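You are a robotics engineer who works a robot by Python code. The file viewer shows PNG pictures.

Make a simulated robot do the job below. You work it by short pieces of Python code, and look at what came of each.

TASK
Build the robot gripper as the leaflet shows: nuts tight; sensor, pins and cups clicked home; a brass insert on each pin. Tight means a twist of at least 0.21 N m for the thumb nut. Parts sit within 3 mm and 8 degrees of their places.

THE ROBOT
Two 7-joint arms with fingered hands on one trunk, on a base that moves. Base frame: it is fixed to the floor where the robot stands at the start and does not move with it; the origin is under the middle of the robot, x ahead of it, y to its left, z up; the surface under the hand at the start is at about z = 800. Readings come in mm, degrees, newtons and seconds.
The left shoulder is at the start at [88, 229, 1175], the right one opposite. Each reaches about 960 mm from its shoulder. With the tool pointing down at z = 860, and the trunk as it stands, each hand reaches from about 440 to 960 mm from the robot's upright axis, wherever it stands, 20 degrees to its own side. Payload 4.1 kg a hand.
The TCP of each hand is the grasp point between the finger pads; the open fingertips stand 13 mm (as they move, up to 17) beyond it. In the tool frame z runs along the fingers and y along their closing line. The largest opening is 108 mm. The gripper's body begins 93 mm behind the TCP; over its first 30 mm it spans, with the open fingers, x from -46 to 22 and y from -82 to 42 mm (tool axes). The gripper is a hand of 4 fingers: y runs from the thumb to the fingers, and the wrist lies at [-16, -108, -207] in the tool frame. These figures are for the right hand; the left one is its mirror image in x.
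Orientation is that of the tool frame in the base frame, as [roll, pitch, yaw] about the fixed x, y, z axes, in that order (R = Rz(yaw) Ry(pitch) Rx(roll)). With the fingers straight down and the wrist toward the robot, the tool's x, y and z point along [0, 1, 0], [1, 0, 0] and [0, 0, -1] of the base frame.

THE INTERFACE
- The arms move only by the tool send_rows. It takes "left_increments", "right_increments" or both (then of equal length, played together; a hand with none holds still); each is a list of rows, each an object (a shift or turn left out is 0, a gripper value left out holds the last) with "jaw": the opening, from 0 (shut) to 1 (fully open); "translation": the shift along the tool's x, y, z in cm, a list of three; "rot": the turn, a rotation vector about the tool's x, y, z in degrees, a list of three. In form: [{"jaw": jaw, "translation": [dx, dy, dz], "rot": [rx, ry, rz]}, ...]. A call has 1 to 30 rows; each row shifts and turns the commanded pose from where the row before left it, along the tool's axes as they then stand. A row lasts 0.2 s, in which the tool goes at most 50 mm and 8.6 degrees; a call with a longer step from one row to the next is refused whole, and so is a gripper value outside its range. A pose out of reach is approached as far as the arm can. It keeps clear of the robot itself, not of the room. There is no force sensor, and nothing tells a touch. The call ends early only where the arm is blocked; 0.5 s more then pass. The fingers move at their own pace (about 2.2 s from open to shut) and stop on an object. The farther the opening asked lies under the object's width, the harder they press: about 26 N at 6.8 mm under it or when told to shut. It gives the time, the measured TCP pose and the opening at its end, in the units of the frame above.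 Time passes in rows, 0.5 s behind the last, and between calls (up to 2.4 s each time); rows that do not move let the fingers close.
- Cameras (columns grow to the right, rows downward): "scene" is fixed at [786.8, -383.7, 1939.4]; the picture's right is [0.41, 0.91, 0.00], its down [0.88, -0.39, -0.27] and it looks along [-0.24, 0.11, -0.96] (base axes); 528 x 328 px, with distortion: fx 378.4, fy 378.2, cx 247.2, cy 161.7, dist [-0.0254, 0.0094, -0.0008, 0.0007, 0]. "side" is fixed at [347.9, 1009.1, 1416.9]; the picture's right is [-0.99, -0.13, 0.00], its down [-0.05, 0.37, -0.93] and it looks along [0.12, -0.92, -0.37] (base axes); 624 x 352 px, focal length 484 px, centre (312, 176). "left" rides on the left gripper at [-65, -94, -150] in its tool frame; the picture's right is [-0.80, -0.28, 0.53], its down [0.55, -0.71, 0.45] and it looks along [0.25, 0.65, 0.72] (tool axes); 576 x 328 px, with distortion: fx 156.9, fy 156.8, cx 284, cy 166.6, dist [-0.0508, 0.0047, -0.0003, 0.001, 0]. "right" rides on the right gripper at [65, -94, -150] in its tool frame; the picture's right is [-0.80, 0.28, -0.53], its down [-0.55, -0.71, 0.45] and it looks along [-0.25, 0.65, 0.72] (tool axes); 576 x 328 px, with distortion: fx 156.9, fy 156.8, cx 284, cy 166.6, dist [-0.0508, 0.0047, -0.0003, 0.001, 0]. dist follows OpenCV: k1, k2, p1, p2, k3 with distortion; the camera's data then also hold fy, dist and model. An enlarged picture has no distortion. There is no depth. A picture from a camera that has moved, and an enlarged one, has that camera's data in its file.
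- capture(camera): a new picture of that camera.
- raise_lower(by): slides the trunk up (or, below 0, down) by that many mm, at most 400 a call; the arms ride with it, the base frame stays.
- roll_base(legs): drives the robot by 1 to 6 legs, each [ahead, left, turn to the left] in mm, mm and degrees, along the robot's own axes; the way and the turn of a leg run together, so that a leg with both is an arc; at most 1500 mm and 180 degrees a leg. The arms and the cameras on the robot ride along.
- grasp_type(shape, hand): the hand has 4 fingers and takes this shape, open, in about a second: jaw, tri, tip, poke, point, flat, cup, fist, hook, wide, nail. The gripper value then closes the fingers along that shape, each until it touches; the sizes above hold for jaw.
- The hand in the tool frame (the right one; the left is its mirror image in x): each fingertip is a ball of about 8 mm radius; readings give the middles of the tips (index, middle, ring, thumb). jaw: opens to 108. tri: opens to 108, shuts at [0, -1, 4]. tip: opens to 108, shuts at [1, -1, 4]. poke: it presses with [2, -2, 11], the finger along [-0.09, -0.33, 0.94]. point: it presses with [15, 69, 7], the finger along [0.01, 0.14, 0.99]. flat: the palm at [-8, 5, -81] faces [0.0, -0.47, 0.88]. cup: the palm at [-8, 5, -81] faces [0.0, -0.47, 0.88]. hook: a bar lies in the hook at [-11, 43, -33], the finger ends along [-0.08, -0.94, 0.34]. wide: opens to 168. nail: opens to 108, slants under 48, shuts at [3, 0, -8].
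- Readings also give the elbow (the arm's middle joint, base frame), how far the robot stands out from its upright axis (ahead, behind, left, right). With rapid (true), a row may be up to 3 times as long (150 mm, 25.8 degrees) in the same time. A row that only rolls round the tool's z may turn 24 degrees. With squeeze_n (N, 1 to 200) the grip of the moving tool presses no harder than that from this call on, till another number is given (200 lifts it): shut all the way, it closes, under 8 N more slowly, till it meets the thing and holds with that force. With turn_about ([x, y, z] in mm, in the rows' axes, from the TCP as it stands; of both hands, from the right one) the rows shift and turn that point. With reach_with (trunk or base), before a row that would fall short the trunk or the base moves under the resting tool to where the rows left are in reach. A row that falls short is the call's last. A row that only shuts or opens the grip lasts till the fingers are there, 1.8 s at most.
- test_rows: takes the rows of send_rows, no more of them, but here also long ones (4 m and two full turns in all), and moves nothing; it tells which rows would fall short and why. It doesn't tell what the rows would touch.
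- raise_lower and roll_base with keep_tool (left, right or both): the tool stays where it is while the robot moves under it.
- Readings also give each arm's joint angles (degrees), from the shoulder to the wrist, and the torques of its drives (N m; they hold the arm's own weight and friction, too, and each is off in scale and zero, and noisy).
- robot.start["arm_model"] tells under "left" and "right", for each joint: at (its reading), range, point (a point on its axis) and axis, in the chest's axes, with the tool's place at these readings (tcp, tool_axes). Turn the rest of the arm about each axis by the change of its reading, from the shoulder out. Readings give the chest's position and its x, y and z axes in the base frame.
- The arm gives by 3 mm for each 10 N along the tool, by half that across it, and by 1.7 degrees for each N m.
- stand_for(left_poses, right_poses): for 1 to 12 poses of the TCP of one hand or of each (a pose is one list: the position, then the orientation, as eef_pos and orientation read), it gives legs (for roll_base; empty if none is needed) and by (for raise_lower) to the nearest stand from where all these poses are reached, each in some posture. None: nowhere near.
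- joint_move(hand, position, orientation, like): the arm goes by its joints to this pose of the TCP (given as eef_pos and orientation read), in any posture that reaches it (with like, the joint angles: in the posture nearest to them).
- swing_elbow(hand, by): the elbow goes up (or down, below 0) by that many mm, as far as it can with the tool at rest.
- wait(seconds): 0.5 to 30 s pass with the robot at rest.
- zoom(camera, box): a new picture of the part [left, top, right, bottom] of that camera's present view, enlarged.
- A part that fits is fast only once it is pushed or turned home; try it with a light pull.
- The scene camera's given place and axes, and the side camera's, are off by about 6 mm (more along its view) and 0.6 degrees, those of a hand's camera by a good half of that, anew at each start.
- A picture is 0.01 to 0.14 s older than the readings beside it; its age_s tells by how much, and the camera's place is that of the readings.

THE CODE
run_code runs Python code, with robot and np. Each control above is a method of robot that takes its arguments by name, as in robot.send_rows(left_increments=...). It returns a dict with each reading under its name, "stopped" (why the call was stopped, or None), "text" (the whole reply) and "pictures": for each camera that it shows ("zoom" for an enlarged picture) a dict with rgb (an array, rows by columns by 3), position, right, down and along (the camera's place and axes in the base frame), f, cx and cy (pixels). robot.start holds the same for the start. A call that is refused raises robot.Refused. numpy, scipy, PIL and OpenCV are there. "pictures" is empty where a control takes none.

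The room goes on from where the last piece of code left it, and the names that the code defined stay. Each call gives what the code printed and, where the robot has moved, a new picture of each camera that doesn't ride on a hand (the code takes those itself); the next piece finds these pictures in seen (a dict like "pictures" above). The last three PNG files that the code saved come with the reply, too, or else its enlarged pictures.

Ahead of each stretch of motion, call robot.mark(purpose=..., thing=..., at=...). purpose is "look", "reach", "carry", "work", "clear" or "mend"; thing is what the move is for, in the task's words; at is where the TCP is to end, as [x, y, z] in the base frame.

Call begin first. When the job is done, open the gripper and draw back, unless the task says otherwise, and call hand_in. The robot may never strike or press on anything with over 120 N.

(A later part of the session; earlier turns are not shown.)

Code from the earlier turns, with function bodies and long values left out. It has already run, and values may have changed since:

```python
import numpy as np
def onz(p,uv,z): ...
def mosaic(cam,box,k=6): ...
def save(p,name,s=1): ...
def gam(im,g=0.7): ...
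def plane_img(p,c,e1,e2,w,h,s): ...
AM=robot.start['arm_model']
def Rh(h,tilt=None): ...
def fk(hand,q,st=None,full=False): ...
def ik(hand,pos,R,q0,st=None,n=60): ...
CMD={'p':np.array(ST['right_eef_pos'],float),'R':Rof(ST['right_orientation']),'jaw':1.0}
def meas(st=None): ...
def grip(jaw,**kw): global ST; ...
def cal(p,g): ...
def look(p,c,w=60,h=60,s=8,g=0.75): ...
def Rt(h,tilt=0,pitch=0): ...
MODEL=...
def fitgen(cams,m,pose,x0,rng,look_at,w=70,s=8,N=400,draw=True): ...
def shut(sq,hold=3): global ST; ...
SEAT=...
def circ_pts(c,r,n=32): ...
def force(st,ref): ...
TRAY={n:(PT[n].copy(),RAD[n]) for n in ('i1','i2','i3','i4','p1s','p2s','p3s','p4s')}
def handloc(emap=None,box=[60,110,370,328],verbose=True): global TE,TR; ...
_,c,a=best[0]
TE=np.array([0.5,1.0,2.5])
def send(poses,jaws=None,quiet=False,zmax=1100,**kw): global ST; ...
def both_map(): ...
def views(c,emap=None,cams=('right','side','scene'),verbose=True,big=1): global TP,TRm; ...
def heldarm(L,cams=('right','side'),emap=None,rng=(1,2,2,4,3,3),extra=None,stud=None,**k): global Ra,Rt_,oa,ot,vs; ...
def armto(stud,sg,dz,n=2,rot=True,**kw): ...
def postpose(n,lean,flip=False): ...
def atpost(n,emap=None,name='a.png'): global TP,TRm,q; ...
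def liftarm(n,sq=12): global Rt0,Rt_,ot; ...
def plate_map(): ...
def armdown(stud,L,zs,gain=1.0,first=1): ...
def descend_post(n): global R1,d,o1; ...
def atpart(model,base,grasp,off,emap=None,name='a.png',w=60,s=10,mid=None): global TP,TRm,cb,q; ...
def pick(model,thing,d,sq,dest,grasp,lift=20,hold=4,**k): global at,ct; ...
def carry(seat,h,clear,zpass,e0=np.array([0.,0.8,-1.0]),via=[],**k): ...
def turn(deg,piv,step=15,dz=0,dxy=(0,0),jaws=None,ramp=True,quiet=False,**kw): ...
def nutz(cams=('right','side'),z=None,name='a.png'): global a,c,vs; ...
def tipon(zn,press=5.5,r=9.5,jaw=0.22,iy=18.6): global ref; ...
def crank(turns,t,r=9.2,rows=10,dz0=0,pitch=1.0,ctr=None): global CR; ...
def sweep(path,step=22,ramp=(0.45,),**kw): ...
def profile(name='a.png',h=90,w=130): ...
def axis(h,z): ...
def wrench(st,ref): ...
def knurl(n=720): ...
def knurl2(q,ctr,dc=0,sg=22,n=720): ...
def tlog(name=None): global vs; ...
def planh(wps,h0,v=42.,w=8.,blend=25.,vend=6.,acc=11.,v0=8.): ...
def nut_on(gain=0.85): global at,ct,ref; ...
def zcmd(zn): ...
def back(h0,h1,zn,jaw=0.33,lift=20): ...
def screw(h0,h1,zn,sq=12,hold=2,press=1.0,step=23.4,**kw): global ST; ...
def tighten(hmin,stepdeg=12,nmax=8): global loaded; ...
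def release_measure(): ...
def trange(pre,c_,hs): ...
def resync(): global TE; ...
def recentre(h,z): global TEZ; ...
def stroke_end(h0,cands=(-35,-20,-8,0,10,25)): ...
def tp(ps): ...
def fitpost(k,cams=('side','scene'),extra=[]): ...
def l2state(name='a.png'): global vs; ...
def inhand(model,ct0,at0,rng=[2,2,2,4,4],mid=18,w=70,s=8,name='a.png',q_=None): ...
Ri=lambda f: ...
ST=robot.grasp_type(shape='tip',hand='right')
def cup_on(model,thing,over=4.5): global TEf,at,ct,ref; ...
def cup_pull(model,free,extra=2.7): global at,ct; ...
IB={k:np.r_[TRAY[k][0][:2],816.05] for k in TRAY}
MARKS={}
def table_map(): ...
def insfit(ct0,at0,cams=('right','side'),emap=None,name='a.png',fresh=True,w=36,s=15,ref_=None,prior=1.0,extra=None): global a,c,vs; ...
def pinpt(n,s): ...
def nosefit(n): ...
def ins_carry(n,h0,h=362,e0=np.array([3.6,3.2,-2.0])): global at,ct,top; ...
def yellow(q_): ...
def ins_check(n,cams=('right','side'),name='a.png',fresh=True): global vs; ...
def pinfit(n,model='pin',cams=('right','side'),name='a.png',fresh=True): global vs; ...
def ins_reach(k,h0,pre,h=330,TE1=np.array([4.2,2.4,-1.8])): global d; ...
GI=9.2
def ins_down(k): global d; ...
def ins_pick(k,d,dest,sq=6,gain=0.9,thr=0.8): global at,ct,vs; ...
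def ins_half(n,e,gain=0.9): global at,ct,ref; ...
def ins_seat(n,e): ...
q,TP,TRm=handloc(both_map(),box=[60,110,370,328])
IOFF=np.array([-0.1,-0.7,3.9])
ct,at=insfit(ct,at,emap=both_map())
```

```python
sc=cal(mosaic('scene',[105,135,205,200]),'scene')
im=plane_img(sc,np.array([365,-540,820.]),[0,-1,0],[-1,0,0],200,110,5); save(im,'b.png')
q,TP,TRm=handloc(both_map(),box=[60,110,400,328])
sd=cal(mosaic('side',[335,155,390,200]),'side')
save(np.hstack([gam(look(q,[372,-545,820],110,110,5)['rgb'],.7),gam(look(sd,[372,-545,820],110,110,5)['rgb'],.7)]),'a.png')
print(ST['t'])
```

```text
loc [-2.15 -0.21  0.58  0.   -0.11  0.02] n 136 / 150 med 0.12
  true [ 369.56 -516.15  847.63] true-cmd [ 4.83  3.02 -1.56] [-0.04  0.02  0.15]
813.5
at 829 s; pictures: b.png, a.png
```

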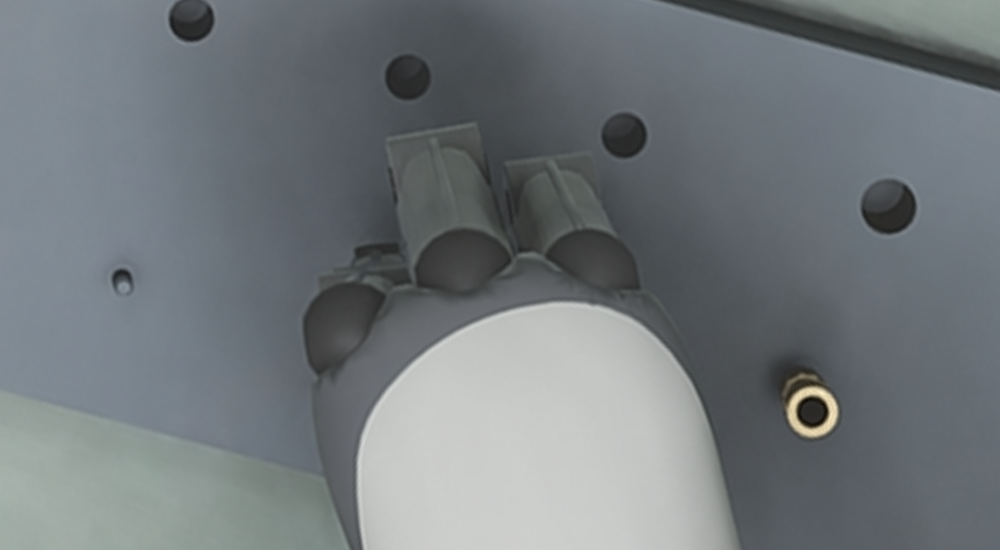

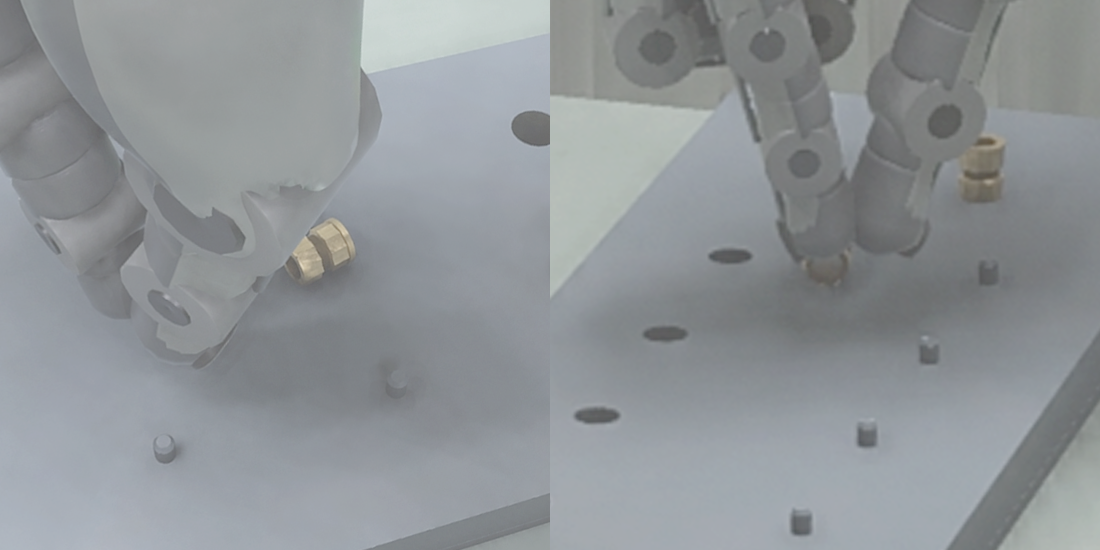

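```python
MODEL['insL']=dict(seg=[(0.5,4.5,3.8,4.5),(6.0,4.6,10.4,4.6),(10.8,5.1,11.9,5.1)],circ=[(11.9,5.1,'f'),(10.7,5.1,'f'),(5.8,4.6,'f'),(4.0,4.5,'f'),(0.1,4.3,'f')])
def lyingfit(views_,c0,az0,name='a.png',rng=[4,4,20]):
    def pose(x):
        az=np.radians(az0+x[2]); ax=np.array([np.cos(az),np.sin(az),0.05]); ax/=np.linalg.norm(ax); return np.r_[c0[:2]+x[:2],816.05+4.8]-ax*6,ax
    x,c_,a_,qs=fitgen(views_,MODEL['insL'],pose,[0,0,0],rng,np.r_[c0[:2],821],w=36,s=14,N=400)
    save(np.hstack([gam(q_['rgb'],.75) for q_ in qs]),name); print('  middle',c_+a_*6,'axis',az0+x[2]); return c_+a_*6,az0+x[2]
v_=look(q,[372,-545,820],110,110,5); c0=onz(v_,np.array([322.,251.]),821); print(c0)
q,TP,TRm=handloc(both_map(),box=[60,110,400,328]); sd=cal(mosaic('side',[335,155,390,200]),'side')
cm,az=lyingfit([q,sd],np.array(c0),-92)
```

```text
[ 371.18 -555.86  821.  ]
  loc [-2.18 -0.16  0.57 -0.01 -0.11  0.02] n 131 / 139 med 0.10
  true [ 369.56 -516.16  847.63] true-cmd [ 4.83  3.01 -1.56] [-0.04  0.    0.16]
  middle [ 371.48 -554.97  820.85] axis -88.57178758206659
at 829 s; pictures: a.png
```

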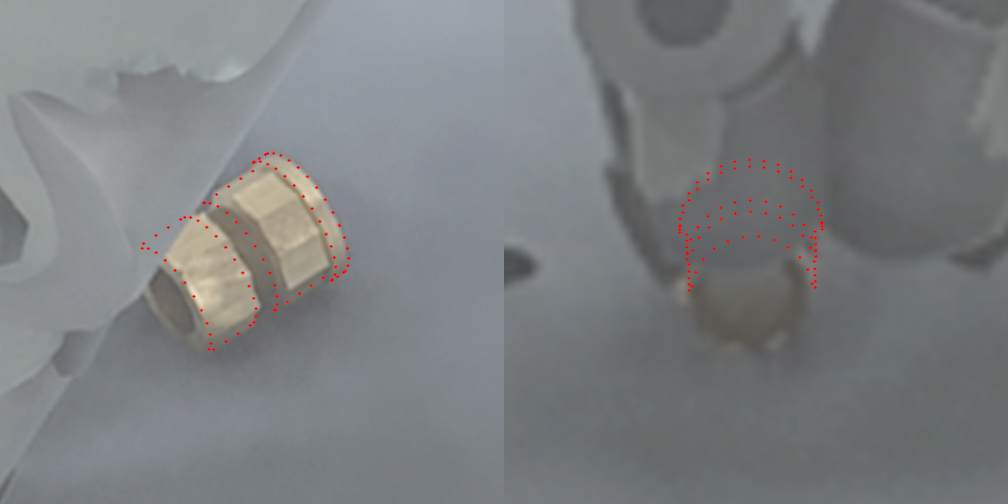

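```python
print(Rt(75,90).round(2))
pin=pinpt('hON',41.9); print(pin)
def lean_path(p_start,h0,hP,tilt=90,zc=945,n=8):
    a_=np.r_[p_start[:2],900]; end=np.r_[pin[:2],zc]
    dirb=np.array([np.cos(np.radians(hP+90)),np.sin(np.radians(hP+90)),0]); mid=end+dirb*70
    seq=[(p_start,Rh(h0)),(a_,Rh(h0))]
    for f in np.linspace(0,1,n+1)[1:]:
        seq.append((a_+(mid-a_)*f+[0,0,45*np.sin(np.pi*f)],Rt(h0+(hP-h0)*f,tilt*f)))
    return seq+[(end,Rt(hP,tilt)),(end-[0,0,36],Rt(hP,tilt))]
for hP in (435,420,405,450):
    for tilt in (90,):
        print(hP,tilt,end=' '); tp(lean_path(np.r_[cm[:2],830],361.4,hP,tilt))
```

```text
[[-0.    0.26  0.97]
 [ 0.    0.97 -0.26]
 [-1.    0.   -0.  ]]
[ 477.25 -242.93  912.17]
435 90 12 right hand would fall short: row 6, 7, 8, 9, 10, 11, 12 (row 6: joint 4, 7 at its end (1 is at the shoulder); short by 28.0 mm and 9.0 degrees; another posture of the arm reaches the last pose; with reach_with the robot looks for a place from which the rows are in reach)
420 90 12 right hand would fall short: row 6, 7, 8, 9, 10, 11, 12 (row 6: joint 4 at its end (1 is at the shoulder); short by 40.0 mm and 12.0 degrees; another posture of the arm reaches the last pose; with reach_with the robot looks for a place from which the rows are in reach)
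405 90 12 right hand would fall short: row 5, 6, 7, 8, 9, 10, 11, 12 (row 5: joint 4 at its end (1 is at the shoulder); short by 6.0 mm and 2.0 degrees; another posture of the arm reaches the last pose; with reach_with the robot looks for a place from which the rows are in reach)
450 90 12 right hand would fall short: row 6, 7, 8, 9, 10, 11, 12 (row 6: joint 4, 7 at its end (1 is at the shoulder); short by 12.0 mm and 4.0 degrees; another posture of the arm reaches the last pose; with reach_with the robot looks for a place from which the rows are in reach)
at 829 s; pictures: scene, side
```

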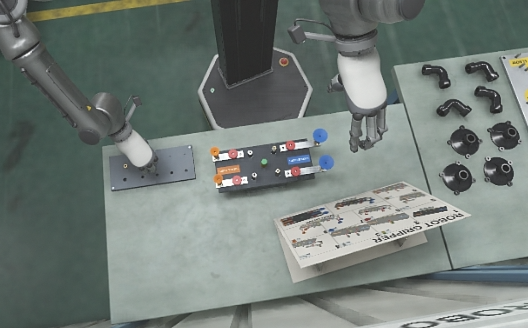

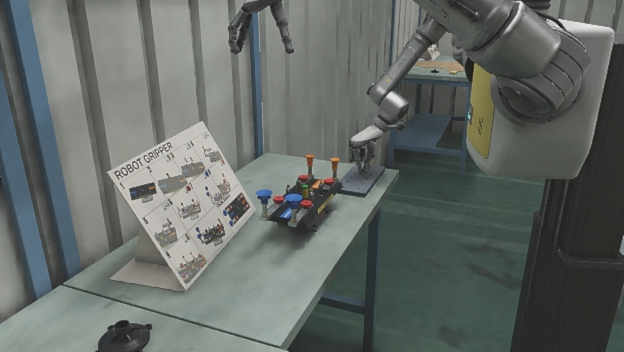

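```python
print(AM['right']['range']); qnow=np.array(ST['right_joint angles'])
def sols(pos,R,N=60):
    rs=np.random.RandomState(1); rg=np.array(AM['right']['range']); out=[]
    for i in range(N):
        q_,e_=ik('right',pos,R,rs.uniform(rg[:,0]*.8,rg[:,1]*.8),ST,n=80)
        if e_<3e-3:
            m_=np.min(np.minimum(q_-rg[:,0],rg[:,1]-q_)); out.append((round(m_),q_.round(),fk('right',q_,ST,True)[2][3].round()))
    out.sort(key=lambda o:-o[0]); return out
for hP,tl in ((75,90),(50,90),(255,-85),(285,-85)):
    print(hP,tl)
    for o in sols(pin+[0,0,0],Rt(hP,tl),30)[:6]: print('   ',*o)
```

```text
[[-66.0, 170.0], [-23.0, 147.0], [-147.0, 147.0], [2.0, 144.0], [-164.0, 164.0], [-115.0, 115.0], [-172.0, 172.0]]
75 90
    31 [-27.   9.  -7. 113. -73.  20. -10.] [ -83. -290.  916.]
    30 [ -14.   48.  -33.  114. -105.  -22.   48.] [   9. -511. 1001.]
    30 [  1.  60. -56. 114. -91. -42.  42.] [  91. -558. 1052.]
    30 [-27.  12.  -9. 114. -69.  17. -13.] [ -83. -306.  918.]
    29 [  44.   63. -115.  115.  -76.  -79.   47.] [ 274. -546. 1143.]
    28 [-26.  19. -18. 116. -47.   7. -33.] [ -80. -346.  927.]
50 90
    30 [-15.  29. -38. 114. -83. -43.   8.] [  -6. -405.  927.]
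    29 [  7.  47. -68. 115. -72. -73.  17.] [ 128. -497.  986.]
    29 [  0.  43. -59. 115. -75. -65.  14.] [  88. -481.  968.]
    27 [ -26.    4.  -15.  113. -103.  -11.   12.] [ -77. -253.  910.]
    24 [ -27.    1.  -12.  114. -111.   -7.   19.] [ -80. -235.  911.]
    22 [ -28.   -1.   -6.  117. -137.    0.   45.] [ -83. -221.  913.]
255 -85
    20 [-15.   2. -30. 124.  93.  78. -25.] [  -4. -234.  889.]
    20 [-18.  -3. -27. 124.  91.  72. -25.] [ -18. -202.  894.]
    18 [ -5.  16. -41. 124. 100.  97. -23.] [  57. -322.  891.]
    17 [ -5.  16. -41. 124. 101.  98. -23.] [  58. -324.  892.]
    16 [ -4.  17. -42. 124. 101.  99. -22.] [  63. -329.  893.]
    16 [ -4.  17. -42. 124. 101.  99. -22.] [  64. -330.  893.]
285 -85
    13 [  19.   49.  -86.  114.  -57. -102. -158.] [ 188. -504. 1012.]
    13 [-31.  -5.  -4. 131. 135.  20. -53.] [ -94. -191.  920.]
    13 [  17.   49.  -84.  114.  -58. -101. -159.] [ 180. -504. 1009.]
    12 [-28.   5. -12. 132. 123.  33. -38.] [ -88. -256.  915.]
    11 [-18.  26. -29. 133. 117.  59. -22.] [ -31. -391.  927.]
    10 [  13.   48.  -78.  114.  -61.  -97. -162.] [ 157. -501.  997.]
at 829 s; pictures: none, as the robot has not moved
```

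```python
k='i4'; h=362
robot.mark(purpose="reach",thing="brass insert",at=[float(v) for v in IB[k]+[0,0,12]])
ST=robot.grasp_type(shape='nail',hand='right'); print(ST['right_width'],ST['right_fingertips'])
hov=IB[k]+[0,0,36]-TE
ps=planh([((CMD['p']+hov)/2+[0,0,8],369),(hov,h)],375,v=22,w=6,blend=[30],v0=8,acc=8,vend=6)
if tp(ps+[(hov-[0,0,30],Rh(h))]):
    send(ps+[ps[-1]]*2,[0.19]+[None]*(len(ps)+1),squeeze_n=5); print(ST['right_fingertips'],ST['right_width'],ST['right_joint angles'])
    vs=views(meas()[0],both_map(),('right','side'))
    save(np.hstack([gam(look(v,TP-[0,0,0],90,90,7)['rgb'],.75) for v in vs]),'a.png')
```

```text
103.0 [[-0.2, 58.4, 4.2], [-9.2, -3.9, -50.5], [-27.5, -7.5, -60.2], [-6.3, -58.6, 2.2]]
8 every row is in reach
 t 832.4 pos [ 339.5 -601.4  853.4] h 2.1 err [ 3.62  2.52 -0.21] rerr [-0.2   0.09  0.1 ] w 20.9 stopped None
[[1.8, 16.4, -7.8], [-10.5, -3.8, -50.7], [-26.8, -7.5, -60.5], [1.0, -18.3, -9.0]] 20.9 [25.9, 108.7, -84.3, 101.9, -123.2, -8.0, -139.4]
  loc [-1.05 -0.27  0.21 -0.07 -0.14 -0.02] n 156 / 158 med 0.09
  true [ 339.96 -601.1   852.72] true-cmd [ 4.08  2.83 -0.89] [-0.24 -0.03  0.05]
at 832 s; pictures: scene, side, a.png
```

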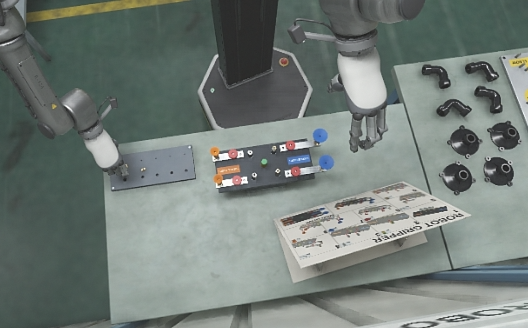

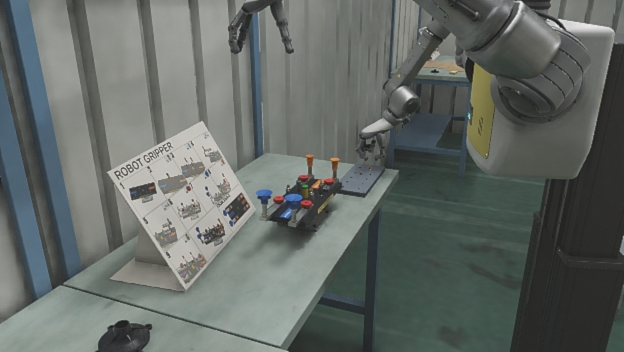

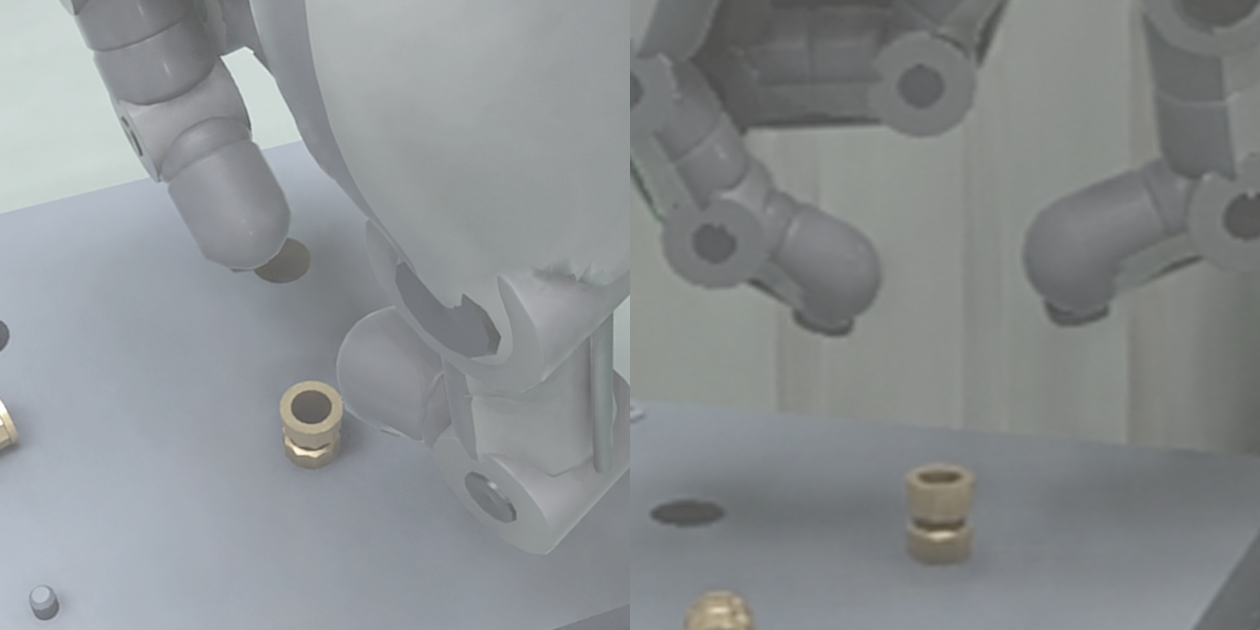

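```python
ST=robot.grasp_type(shape='tri',hand='right')
WOFF=np.array([0.0,1.6,3.9])
grip(0.2,squeeze_n=200)
d=atpart('ins',IB[k],GI,WOFF,w=70,s=10)
```

```text
grip t 835.6 pos [ 339.5 -601.5  853.3] h 2.1 err [ 3.62  2.42 -0.31] rerr [-0.2   0.09  0.1 ] w 21.8 stopped None
  tips [[8.8, 17.1, 4.4], [-10.1, 17.3, 4.7], [-26.8, -7.4, -60.2], [-1.0, -18.9, 3.2]]
  loc [-1.07 -0.4   0.21 -0.04 -0.15 -0.02] n 143 / 149 med 0.10
  true [ 339.97 -601.17  852.65] true-cmd [ 4.09  2.75 -0.96] [-0.26 -0.01  0.04]
  part shift [ 0.02 -0.03] to go [ -0.84   0.19 -23.5 ] in tool [ 0.32 -0.84 23.5 ]
at 836 s; pictures: scene, side, a.png
```

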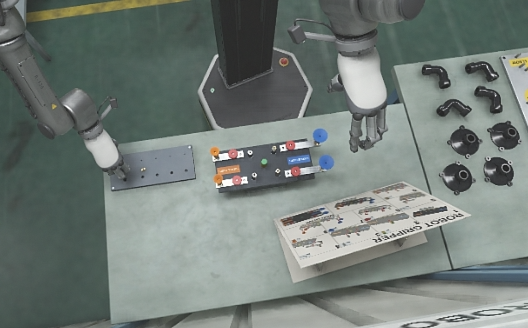

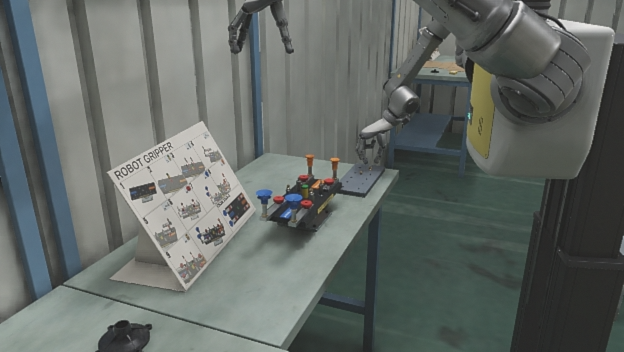

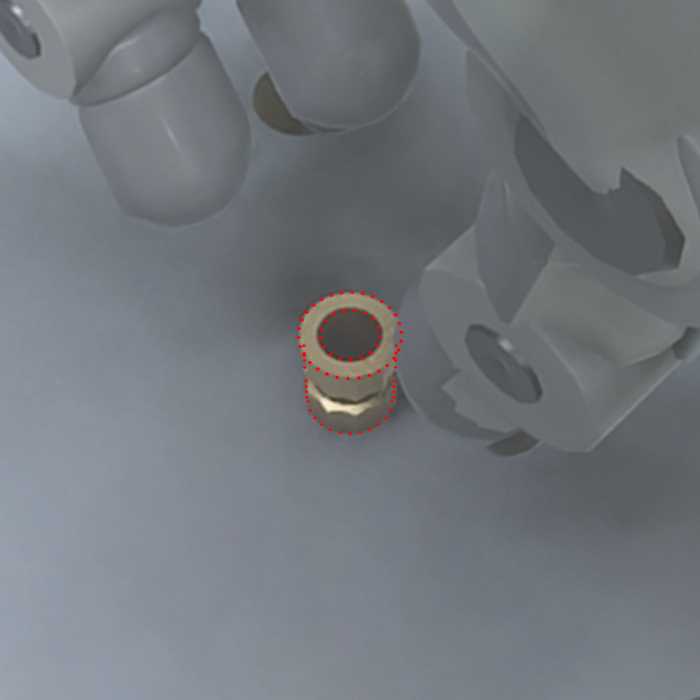

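```python
IOFF=np.array([-0.2,1.3,3.9]); GI=9.4; d=cb+[0,0,GI]-(TP+TRm@IOFF)
ins_down('i4'); print('insert in tool',TRm.T@(cb-TP),ST['right_fingertips'])
v_=views(IB[k]+[0,0,10],None,('side',))[0]; save(gam(look(v_,IB[k]+[0,0,12],80,50,10)['rgb'],0.7),'a.png')
```

```text
t 836.9 pos [ 337.9 -600.   828.2] h 2.1 err [ 2.57  3.52 -1.91] rerr [-0.2   0.09  0.1 ] w 22.0 stopped None
  loc [-0.21 -0.43 -0.78 -0.09 -0.13  0.01] n 120 / 124 med 0.08
  true [ 339.72 -600.48  829.45] true-cmd [ 4.39  3.04 -0.65] [-0.25 -0.03  0.11]
  part shift [ 0.   -0.04] to go [-0.32 -0.31 -0.1 ] in tool [-0.3  -0.33  0.11]
[ 4.39  3.04 -0.65]
insert in tool [-0.45  0.97 13.41] [[8.8, 17.1, 4.4], [-10.1, 17.3, 4.7], [-26.8, -7.4, -60.2], [-1.0, -18.9, 3.2]]
at 837 s; pictures: scene, side, b.png, a.png
```

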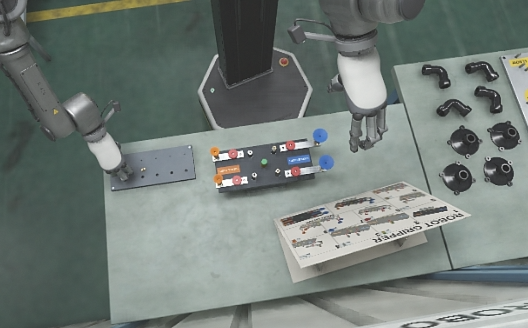

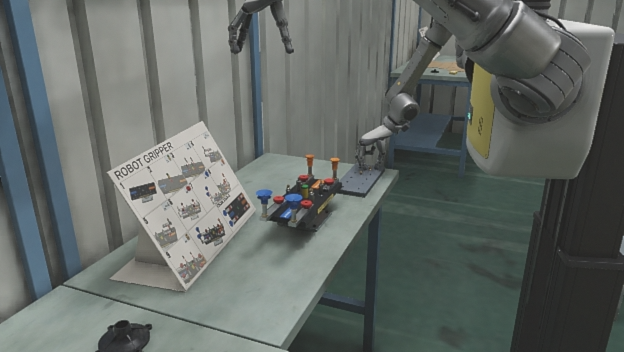

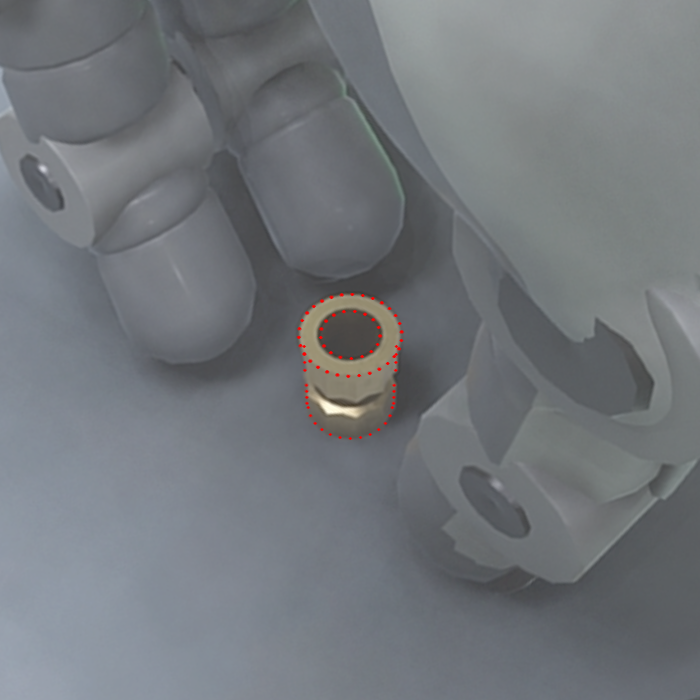

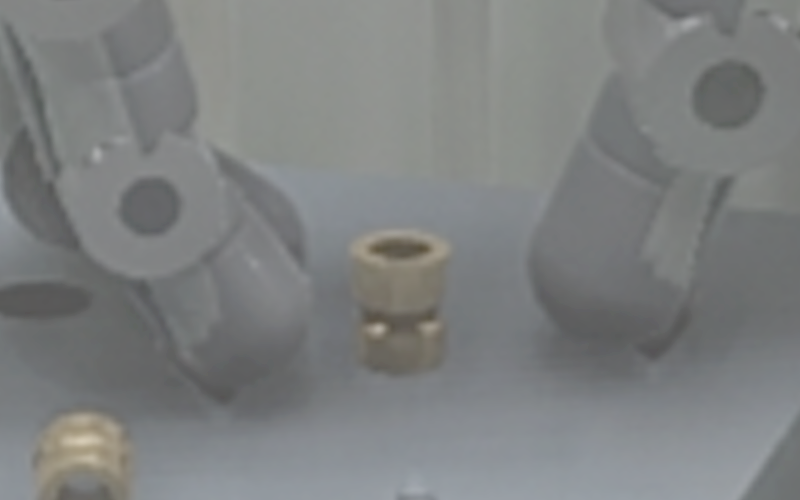

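```python
shut(4,4); TRAY.pop('i4')
f=np.array(ST['right_fingertips']); print('gap',(f[0,1]+f[1,1])/2-f[3,1])
robot.mark(purpose="carry",thing="brass insert",at=[float(v) for v in SEAT['hOF']+[0,0,44]])
send([(CMD['p']+[0,0,z],CMD['R']) for z in (2.5,6,10)],quiet=True); print(ST['right_fingertips'],ST['right_width'])
ct,at=insfit(np.array([-0.3,1.0,13.5]),np.array([0,0.0,-1.]),emap=both_map())
```

```text
shut t 838.4 pos [ 338.3 -601.6  830.6] h 2.1 err [2.97 1.92 0.49] rerr [-0.21  0.29  0.1 ] w 0.0 stopped None
  tips [[9.5, 5.3, 3.9], [-9.6, 6.9, 4.0], [-27.1, -7.1, -62.2], [1.4, -10.8, 3.0]]
gap 16.9
[[9.3, 3.8, 4.4], [-9.6, 6.9, 4.0], [-26.8, -6.2, -66.8], [0.6, -8.6, 4.4]] 0.0
Traceback (most recent call last):
  File "code318", line 5, in <module>
    ct,at=insfit(np.array([-0.3,1.0,13.5]),np.array([0,0.0,-1.]),emap=both_map())
                                                                      ~~~~~~~~^^
  File "code131", line 9, in both_map
    a_,b_=plate_map(),table_map(); return np.vstack([a_[0],b_[0]]),np.vstack([a_[1],b_[1]])
                      ~~~~~~~~~^^
  File "code287", line 9, in table_map
    a_=_tm(); E=[a_]+[circ_pts(c_,r,32 if r>3 else 10) for c_,r in MARKS.values()]
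  File "code118", line 7, in table_map
    return np.vstack([e[0] for e in E]),np.vstack([e[1] for e in E])
           ~~~~~~~~~^^^^^^^^^^^^^^^^^^^
ValueError: need at least one array to concatenate
at 840 s; pictures: scene, side
```

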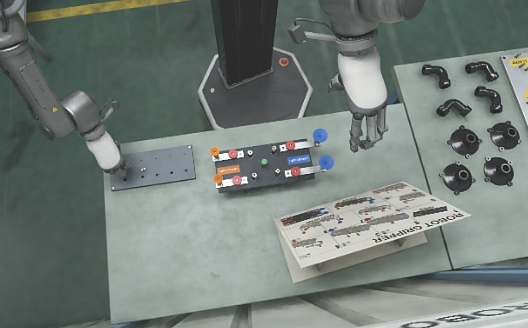

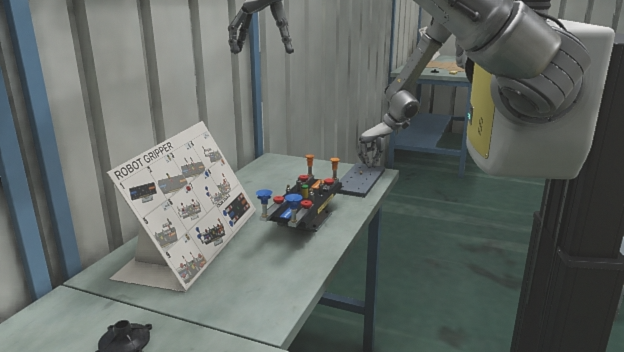

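```python
def table_map():
    E=[circ_pts(c_,r,32) for c_,r in MARKS.values()]+[circ_pts(c_,r,40) for c_,r in TRAY.values()]
    return np.vstack([e[0] for e in E]),np.vstack([e[1] for e in E])
ct,at=insfit(np.array([-0.3,1.0,13.5]),np.array([0,0.0,-1.]),emap=both_map())
save(np.hstack([gam(look(v,TP-[0,0,10],70,70,8)['rgb'],.7) for v in vs]),'b.png')
```

```text
loc [-0.43 -0.8   0.24 -0.1   0.04  0.11] n 99 / 101 med 0.04
  true [ 340.06 -600.94  838.88] true-cmd [ 4.73  2.58 -1.23] [-0.1   0.04  0.16]
  in tool [-1.17  0.61 12.89] [ 0.01 -0.01 -1.  ] tilt [-0.31  0.37]
at 840 s; pictures: a.png, b.png
```

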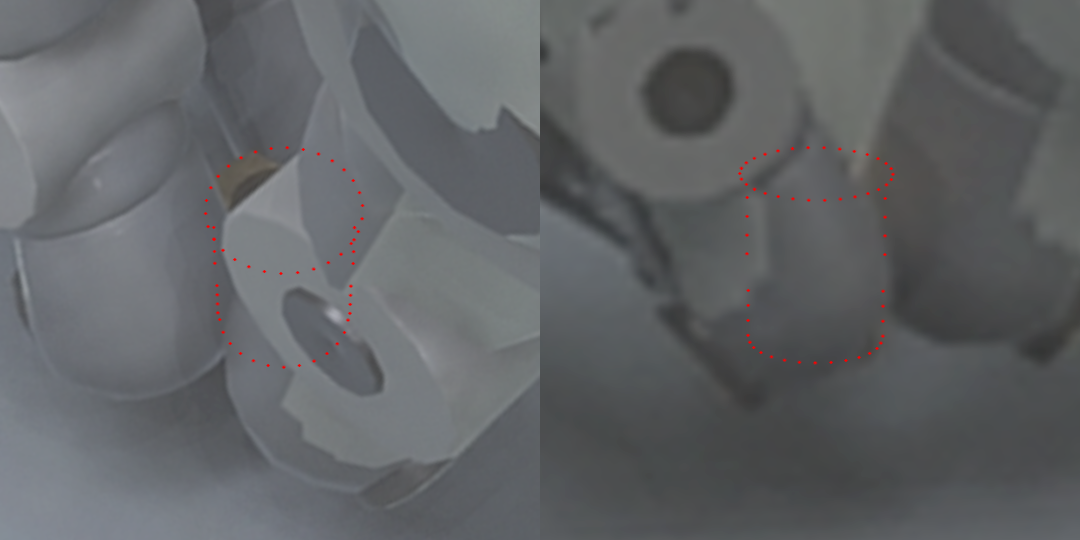

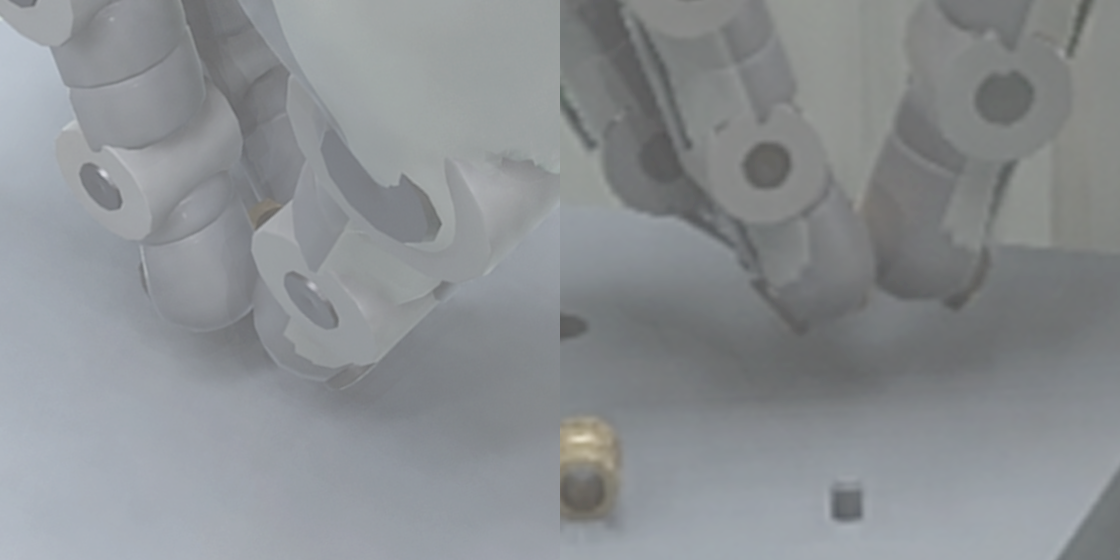

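```python
ct=np.array([-0.9,1.1,13.2]); at=np.array([0,0,-1.]); n='hOF'; h=337
top=pinpt(n,41.9); e0=np.array([3.6,3.4,-1.8]); hov=top+[0,0,6]-Rh(h)@ct-e0; p0=CMD['p'].copy(); dd=(hov-p0)*[1,1,0]; dd/=np.linalg.norm(dd)
ps=planh([(np.r_[(p0+dd*50)[:2],976],355),(np.r_[hov[:2],974],h),(hov,h)],362,v=40,w=8.2,blend=[55,24],v0=8,acc=8,vend=4)
if tp(ps+[(hov-[0,0,19],Rh(h))]):
    send(ps); print(ST['right_fingertips'],ST['right_joint angles'])
    ct1,at1=insfit(ct,at,ref_=top,prior=2); top=nosefit(n); print('  off',c-top,TE)
```

```text
19 every row is in reach
 t 844.4 pos [ 543.  -257.7  930.9] h -22.4 err [ 3.42  2.95 -2.18] rerr [ 0.05 -0.13  0.6 ] w 0.0 stopped None
[[9.7, 3.9, 4.1], [-9.4, 7.7, 3.7], [-26.8, -6.2, -66.8], [0.6, -8.6, 4.4]] [54.7, 65.4, -62.9, 121.8, -140.4, 85.6, -88.0]
  loc [-0.91 -0.5  -0.24  0.1   0.05 -0.  ] n 740 / 948 med 0.53
  true [ 542.74 -256.8   931.38] true-cmd [ 3.16  3.85 -1.7 ] [0.1  0.07 0.58]
  in tool [-0.61  0.49 13.23] [-0.02  0.05 -1.  ] tilt [ 2.28 -2.46] ('off', array([-0.89,  0.98,  6.07]))
  nose shift [ 0.06 -0.08]
  off [-0.95  1.06  6.07] [ 3.16  3.85 -1.7 ]
at 844 s; pictures: scene, side, a.png, b.png
```

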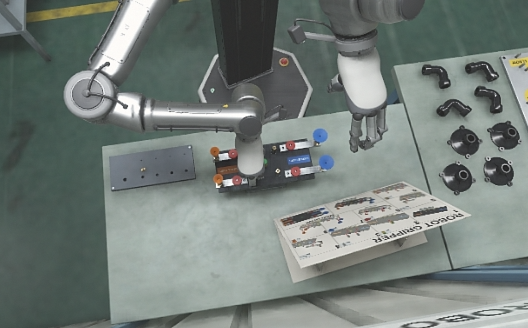

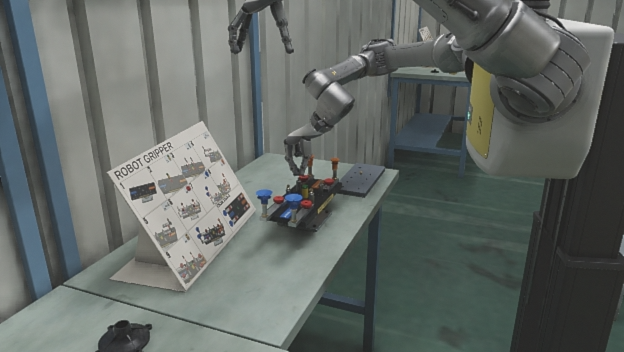

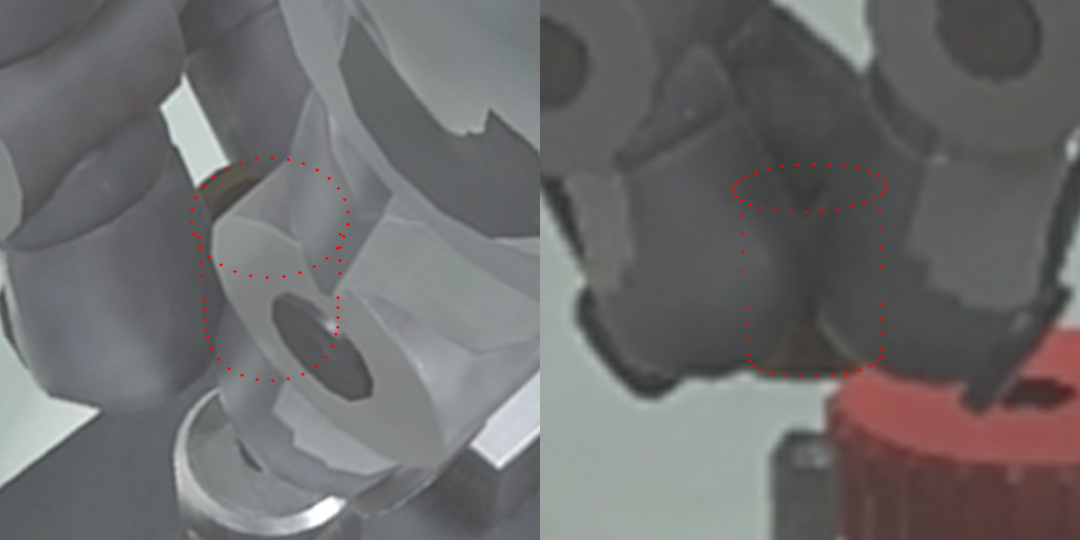

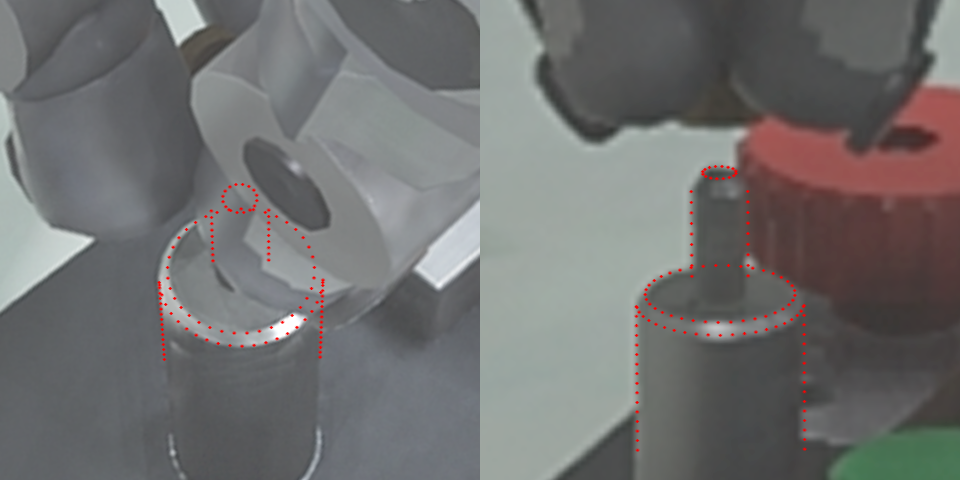

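```python
ct=np.array([-0.6,1.0,13.2]); e=TP+TRm@ct-top; print(e)
ref=ST; robot.mark(purpose="carry",thing="brass insert",at=[float(v) for v in pinpt(n,31)+[0,0,13]])
p0=CMD['p']-np.r_[e[:2]*0.85,0]; g=e[2]
send([(p0-[0,0,z],CMD['R']) for z in (g*0.3,g*0.65,g,g+1.7,g+3.4)],quiet=True)
ct1,at1=insfit(ct,at,ref_=pinpt(n,41.9),prior=2); print(force(ST,ref),TE,ST['right_fingertips'])
```

```text
[-0.48  0.88  6.1 ]
  loc [ 0.99 -0.32  1.43  0.1   0.07  0.03] n 732 / 936 med 0.51
  true [ 543.79 -257.92  922.76] true-cmd [ 3.8   3.48 -0.82] [0.11 0.09 0.58]
  in tool [-1.28  0.98 13.65] [ 0.05  0.02 -1.  ] tilt [2.28 1.93] ('off', array([ 0.34, -0.94, -2.97]))
[-1.37  0.9   1.13] [ 3.8   3.48 -0.82] [[9.7, 3.9, 4.1], [-9.4, 7.7, 3.7], [-26.8, -6.2, -66.8], [0.6, -8.6, 4.4]]
at 846 s; pictures: scene, side, a.png
```

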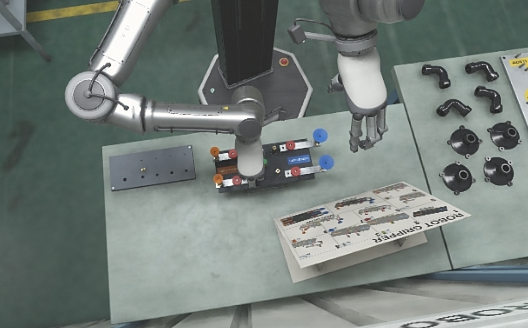

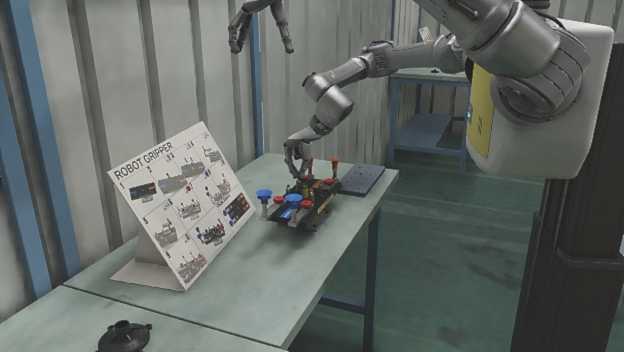

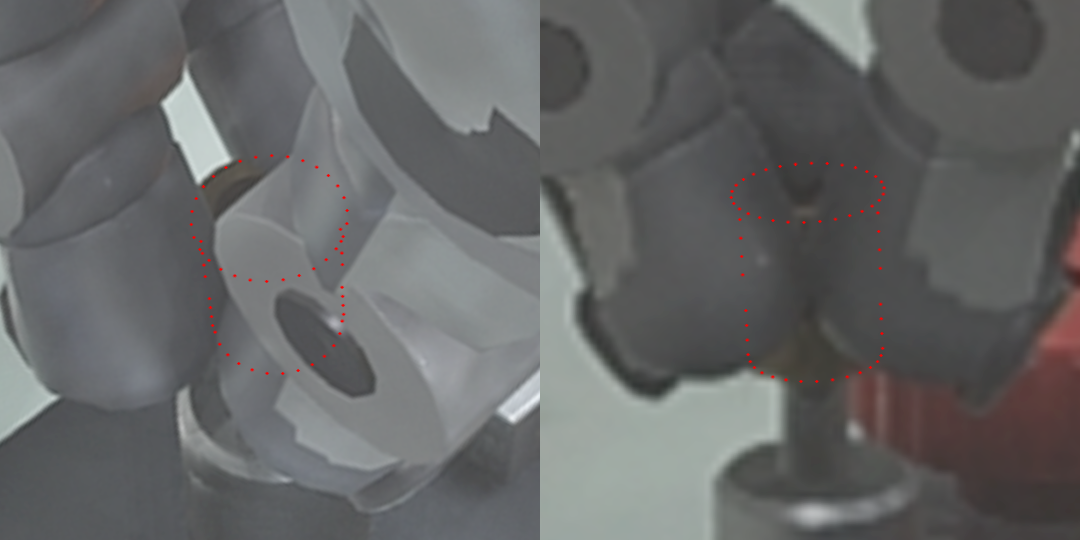

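```python
dz=TP[2]-13.4-pinpt(n,31)[2]-0.4; print(dz); p0=CMD['p']+[-0.35,0.1,0]
send([(p0-[0,0,dz*f],CMD['R']) for f in (.25,.5,.78,1)],quiet=True)
ct1,at1=insfit(ct,at,ref_=pinpt(n,31),prior=2,name='b.png'); print(force(ST,ref),TE,ST['right_fingertips'])
if (c-pinpt(n,31))[2]<2.5:
    send([(CMD['p'],CMD['R'])]*3,[0.22,None,None],quiet=True,squeeze_n=5); ins_check(n)
```

```text
7.776717128677182
  loc [-0.45 -0.84 -1.02 -0.04  0.02 -0.06] n 692 / 902 med 0.50
  true [ 542.79 -258.23  915.21] true-cmd [ 3.15  3.07 -0.59] [0.1  0.09 0.59]
  in tool [ 0.83  0.17 13.96] [-0.06 -0.01 -1.  ] tilt [-1.84 -2.91] ('off', array([-0.55,  1.11,  0.07]))
[-2.07 -0.24  2.39] [ 3.15  3.07 -0.59] [[9.7, 3.9, 4.1], [-9.4, 7.7, 3.7], [-26.8, -6.2, -66.8], [0.6, -8.6, 4.4]]
hOF insert off the shoulder middle [ 0.04 -0.47  0.17]
at 849 s; pictures: scene, side, b.png, a.png
```

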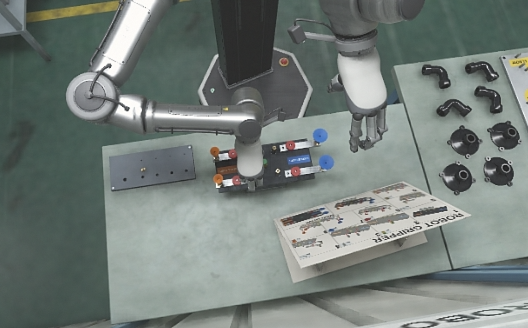

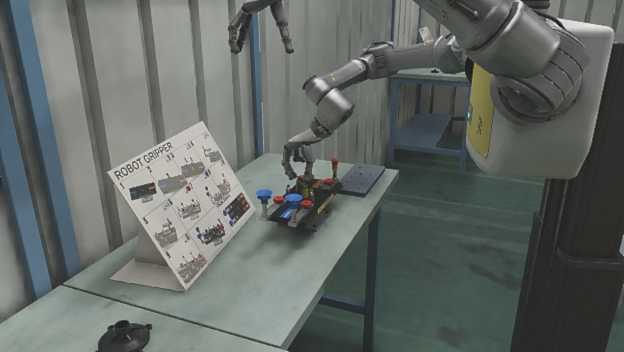

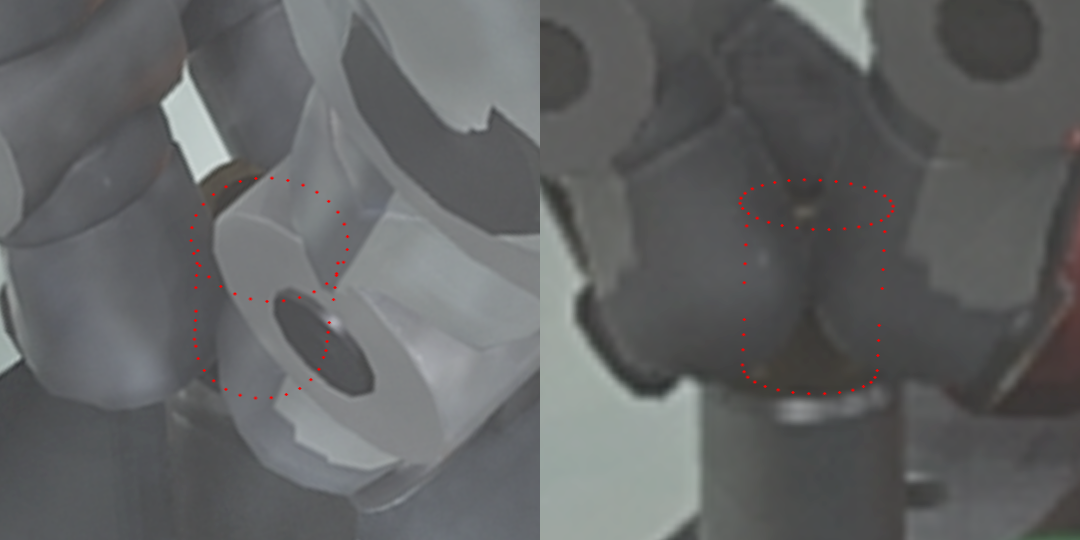

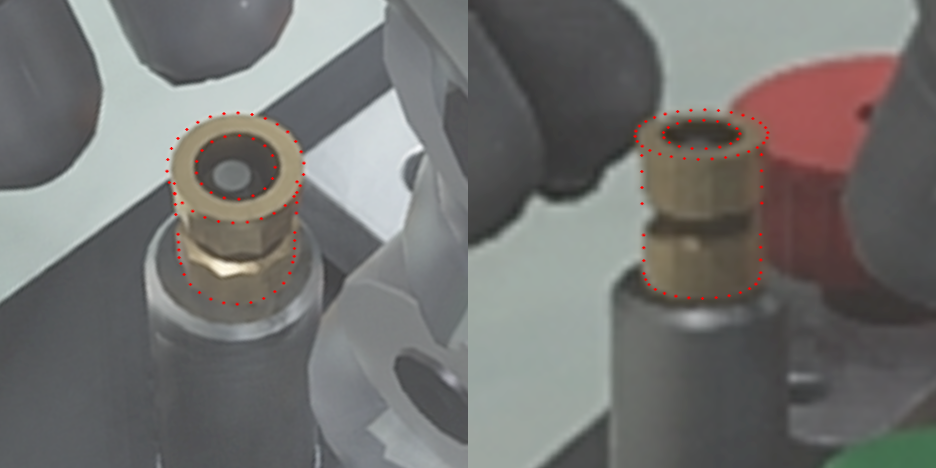

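```python
sc=cal(mosaic('scene',[105,135,205,200]),'scene'); sd=cal(mosaic('side',[335,155,390,200]),'side')
MODEL['insL']=dict(seg=[(0.5,4.5,3.8,4.5),(6.0,4.6,10.4,4.6),(10.8,5.1,11.9,5.1)],circ=[(11.9,5.1,'f'),(0.1,4.2,'f')])
cm,az=lyingfit([sc,sd],cm,az,rng=[3,3,15])
hG=az+90; print(hG)
p0=CMD['p'].copy(); gp=np.r_[cm[:2],817.5]
seq=[(np.r_[p0[:2],975],Rh(337))]+[(np.r_[p0[:2]+(gp[:2]-p0[:2])*f,975-60*f*f],Rh(337+(hG-337)*f)) for f in np.linspace(0,1,11)[1:]]+[(gp+[0,0,30],Rh(hG)),(gp,Rh(hG))]
pin=pinpt('hON',41.9)
for up in (0,100):
  for hP in (75,60):
    dz=np.array([0,0,up]); a_=gp+[0,0,120]; dirb=np.array([np.cos(np.radians(hP+90)),np.sin(np.radians(hP+90)),0]); end=np.r_[pin[:2],935]; mid=end+dirb*60+[0,0,15]
    s2=[(a_-dz,Rh(hG))]+[(a_+(mid-a_)*f-dz,Rt(hG+(hP-hG)*f,90*f)) for f in np.linspace(0,1,9)[1:]]+[(end-dz,Rt(hP,90)),(end-dz-[0,0,28],Rt(hP,90))]
    print(up,hP,end=' '); tp(seq+s2)
```

```text
middle [ 371.74 -555.09  820.85] axis -88.09044162765571
1.9095583723442928
0 75 24 right hand would fall short: row 11, 12, 13, 14, 15, 16 (row 11: joint 3 at its end (1 is at the shoulder); short by 22.0 mm and 21.0 degrees; another posture of the arm reaches the last pose; with reach_with the robot looks for a place from which the rows are in reach)
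0 60 24 right hand would fall short: row 11, 12, 13, 14, 15, 16, 18, 19, 20 (row 11: joint 3 at its end (1 is at the shoulder); short by 22.0 mm and 21.0 degrees; another posture of the arm reaches the last pose; with reach_with the robot looks for a place from which the rows are in reach)
100 75 24 right hand would fall short: row 11, 12, 13, 14, 15, 16, 17, 18, 19, 20, 21, 22, 23, 24 (row 11: joint 3 at its end (1 is at the shoulder); short by 22.0 mm and 21.0 degrees; another posture of the arm reaches the last pose; with reach_with the robot looks for a place from which the rows are in reach)
100 60 24 right hand would fall short: row 11, 12, 13, 14, 15, 16, 17, 18, 19, 20, 21, 22, 23, 24 (row 11: joint 3 at its end (1 is at the shoulder); short by 22.0 mm and 21.0 degrees; another posture of the arm reaches the last pose; with reach_with the robot looks for a place from which the rows are in reach)
at 849 s; pictures: scene, side, a.png
```

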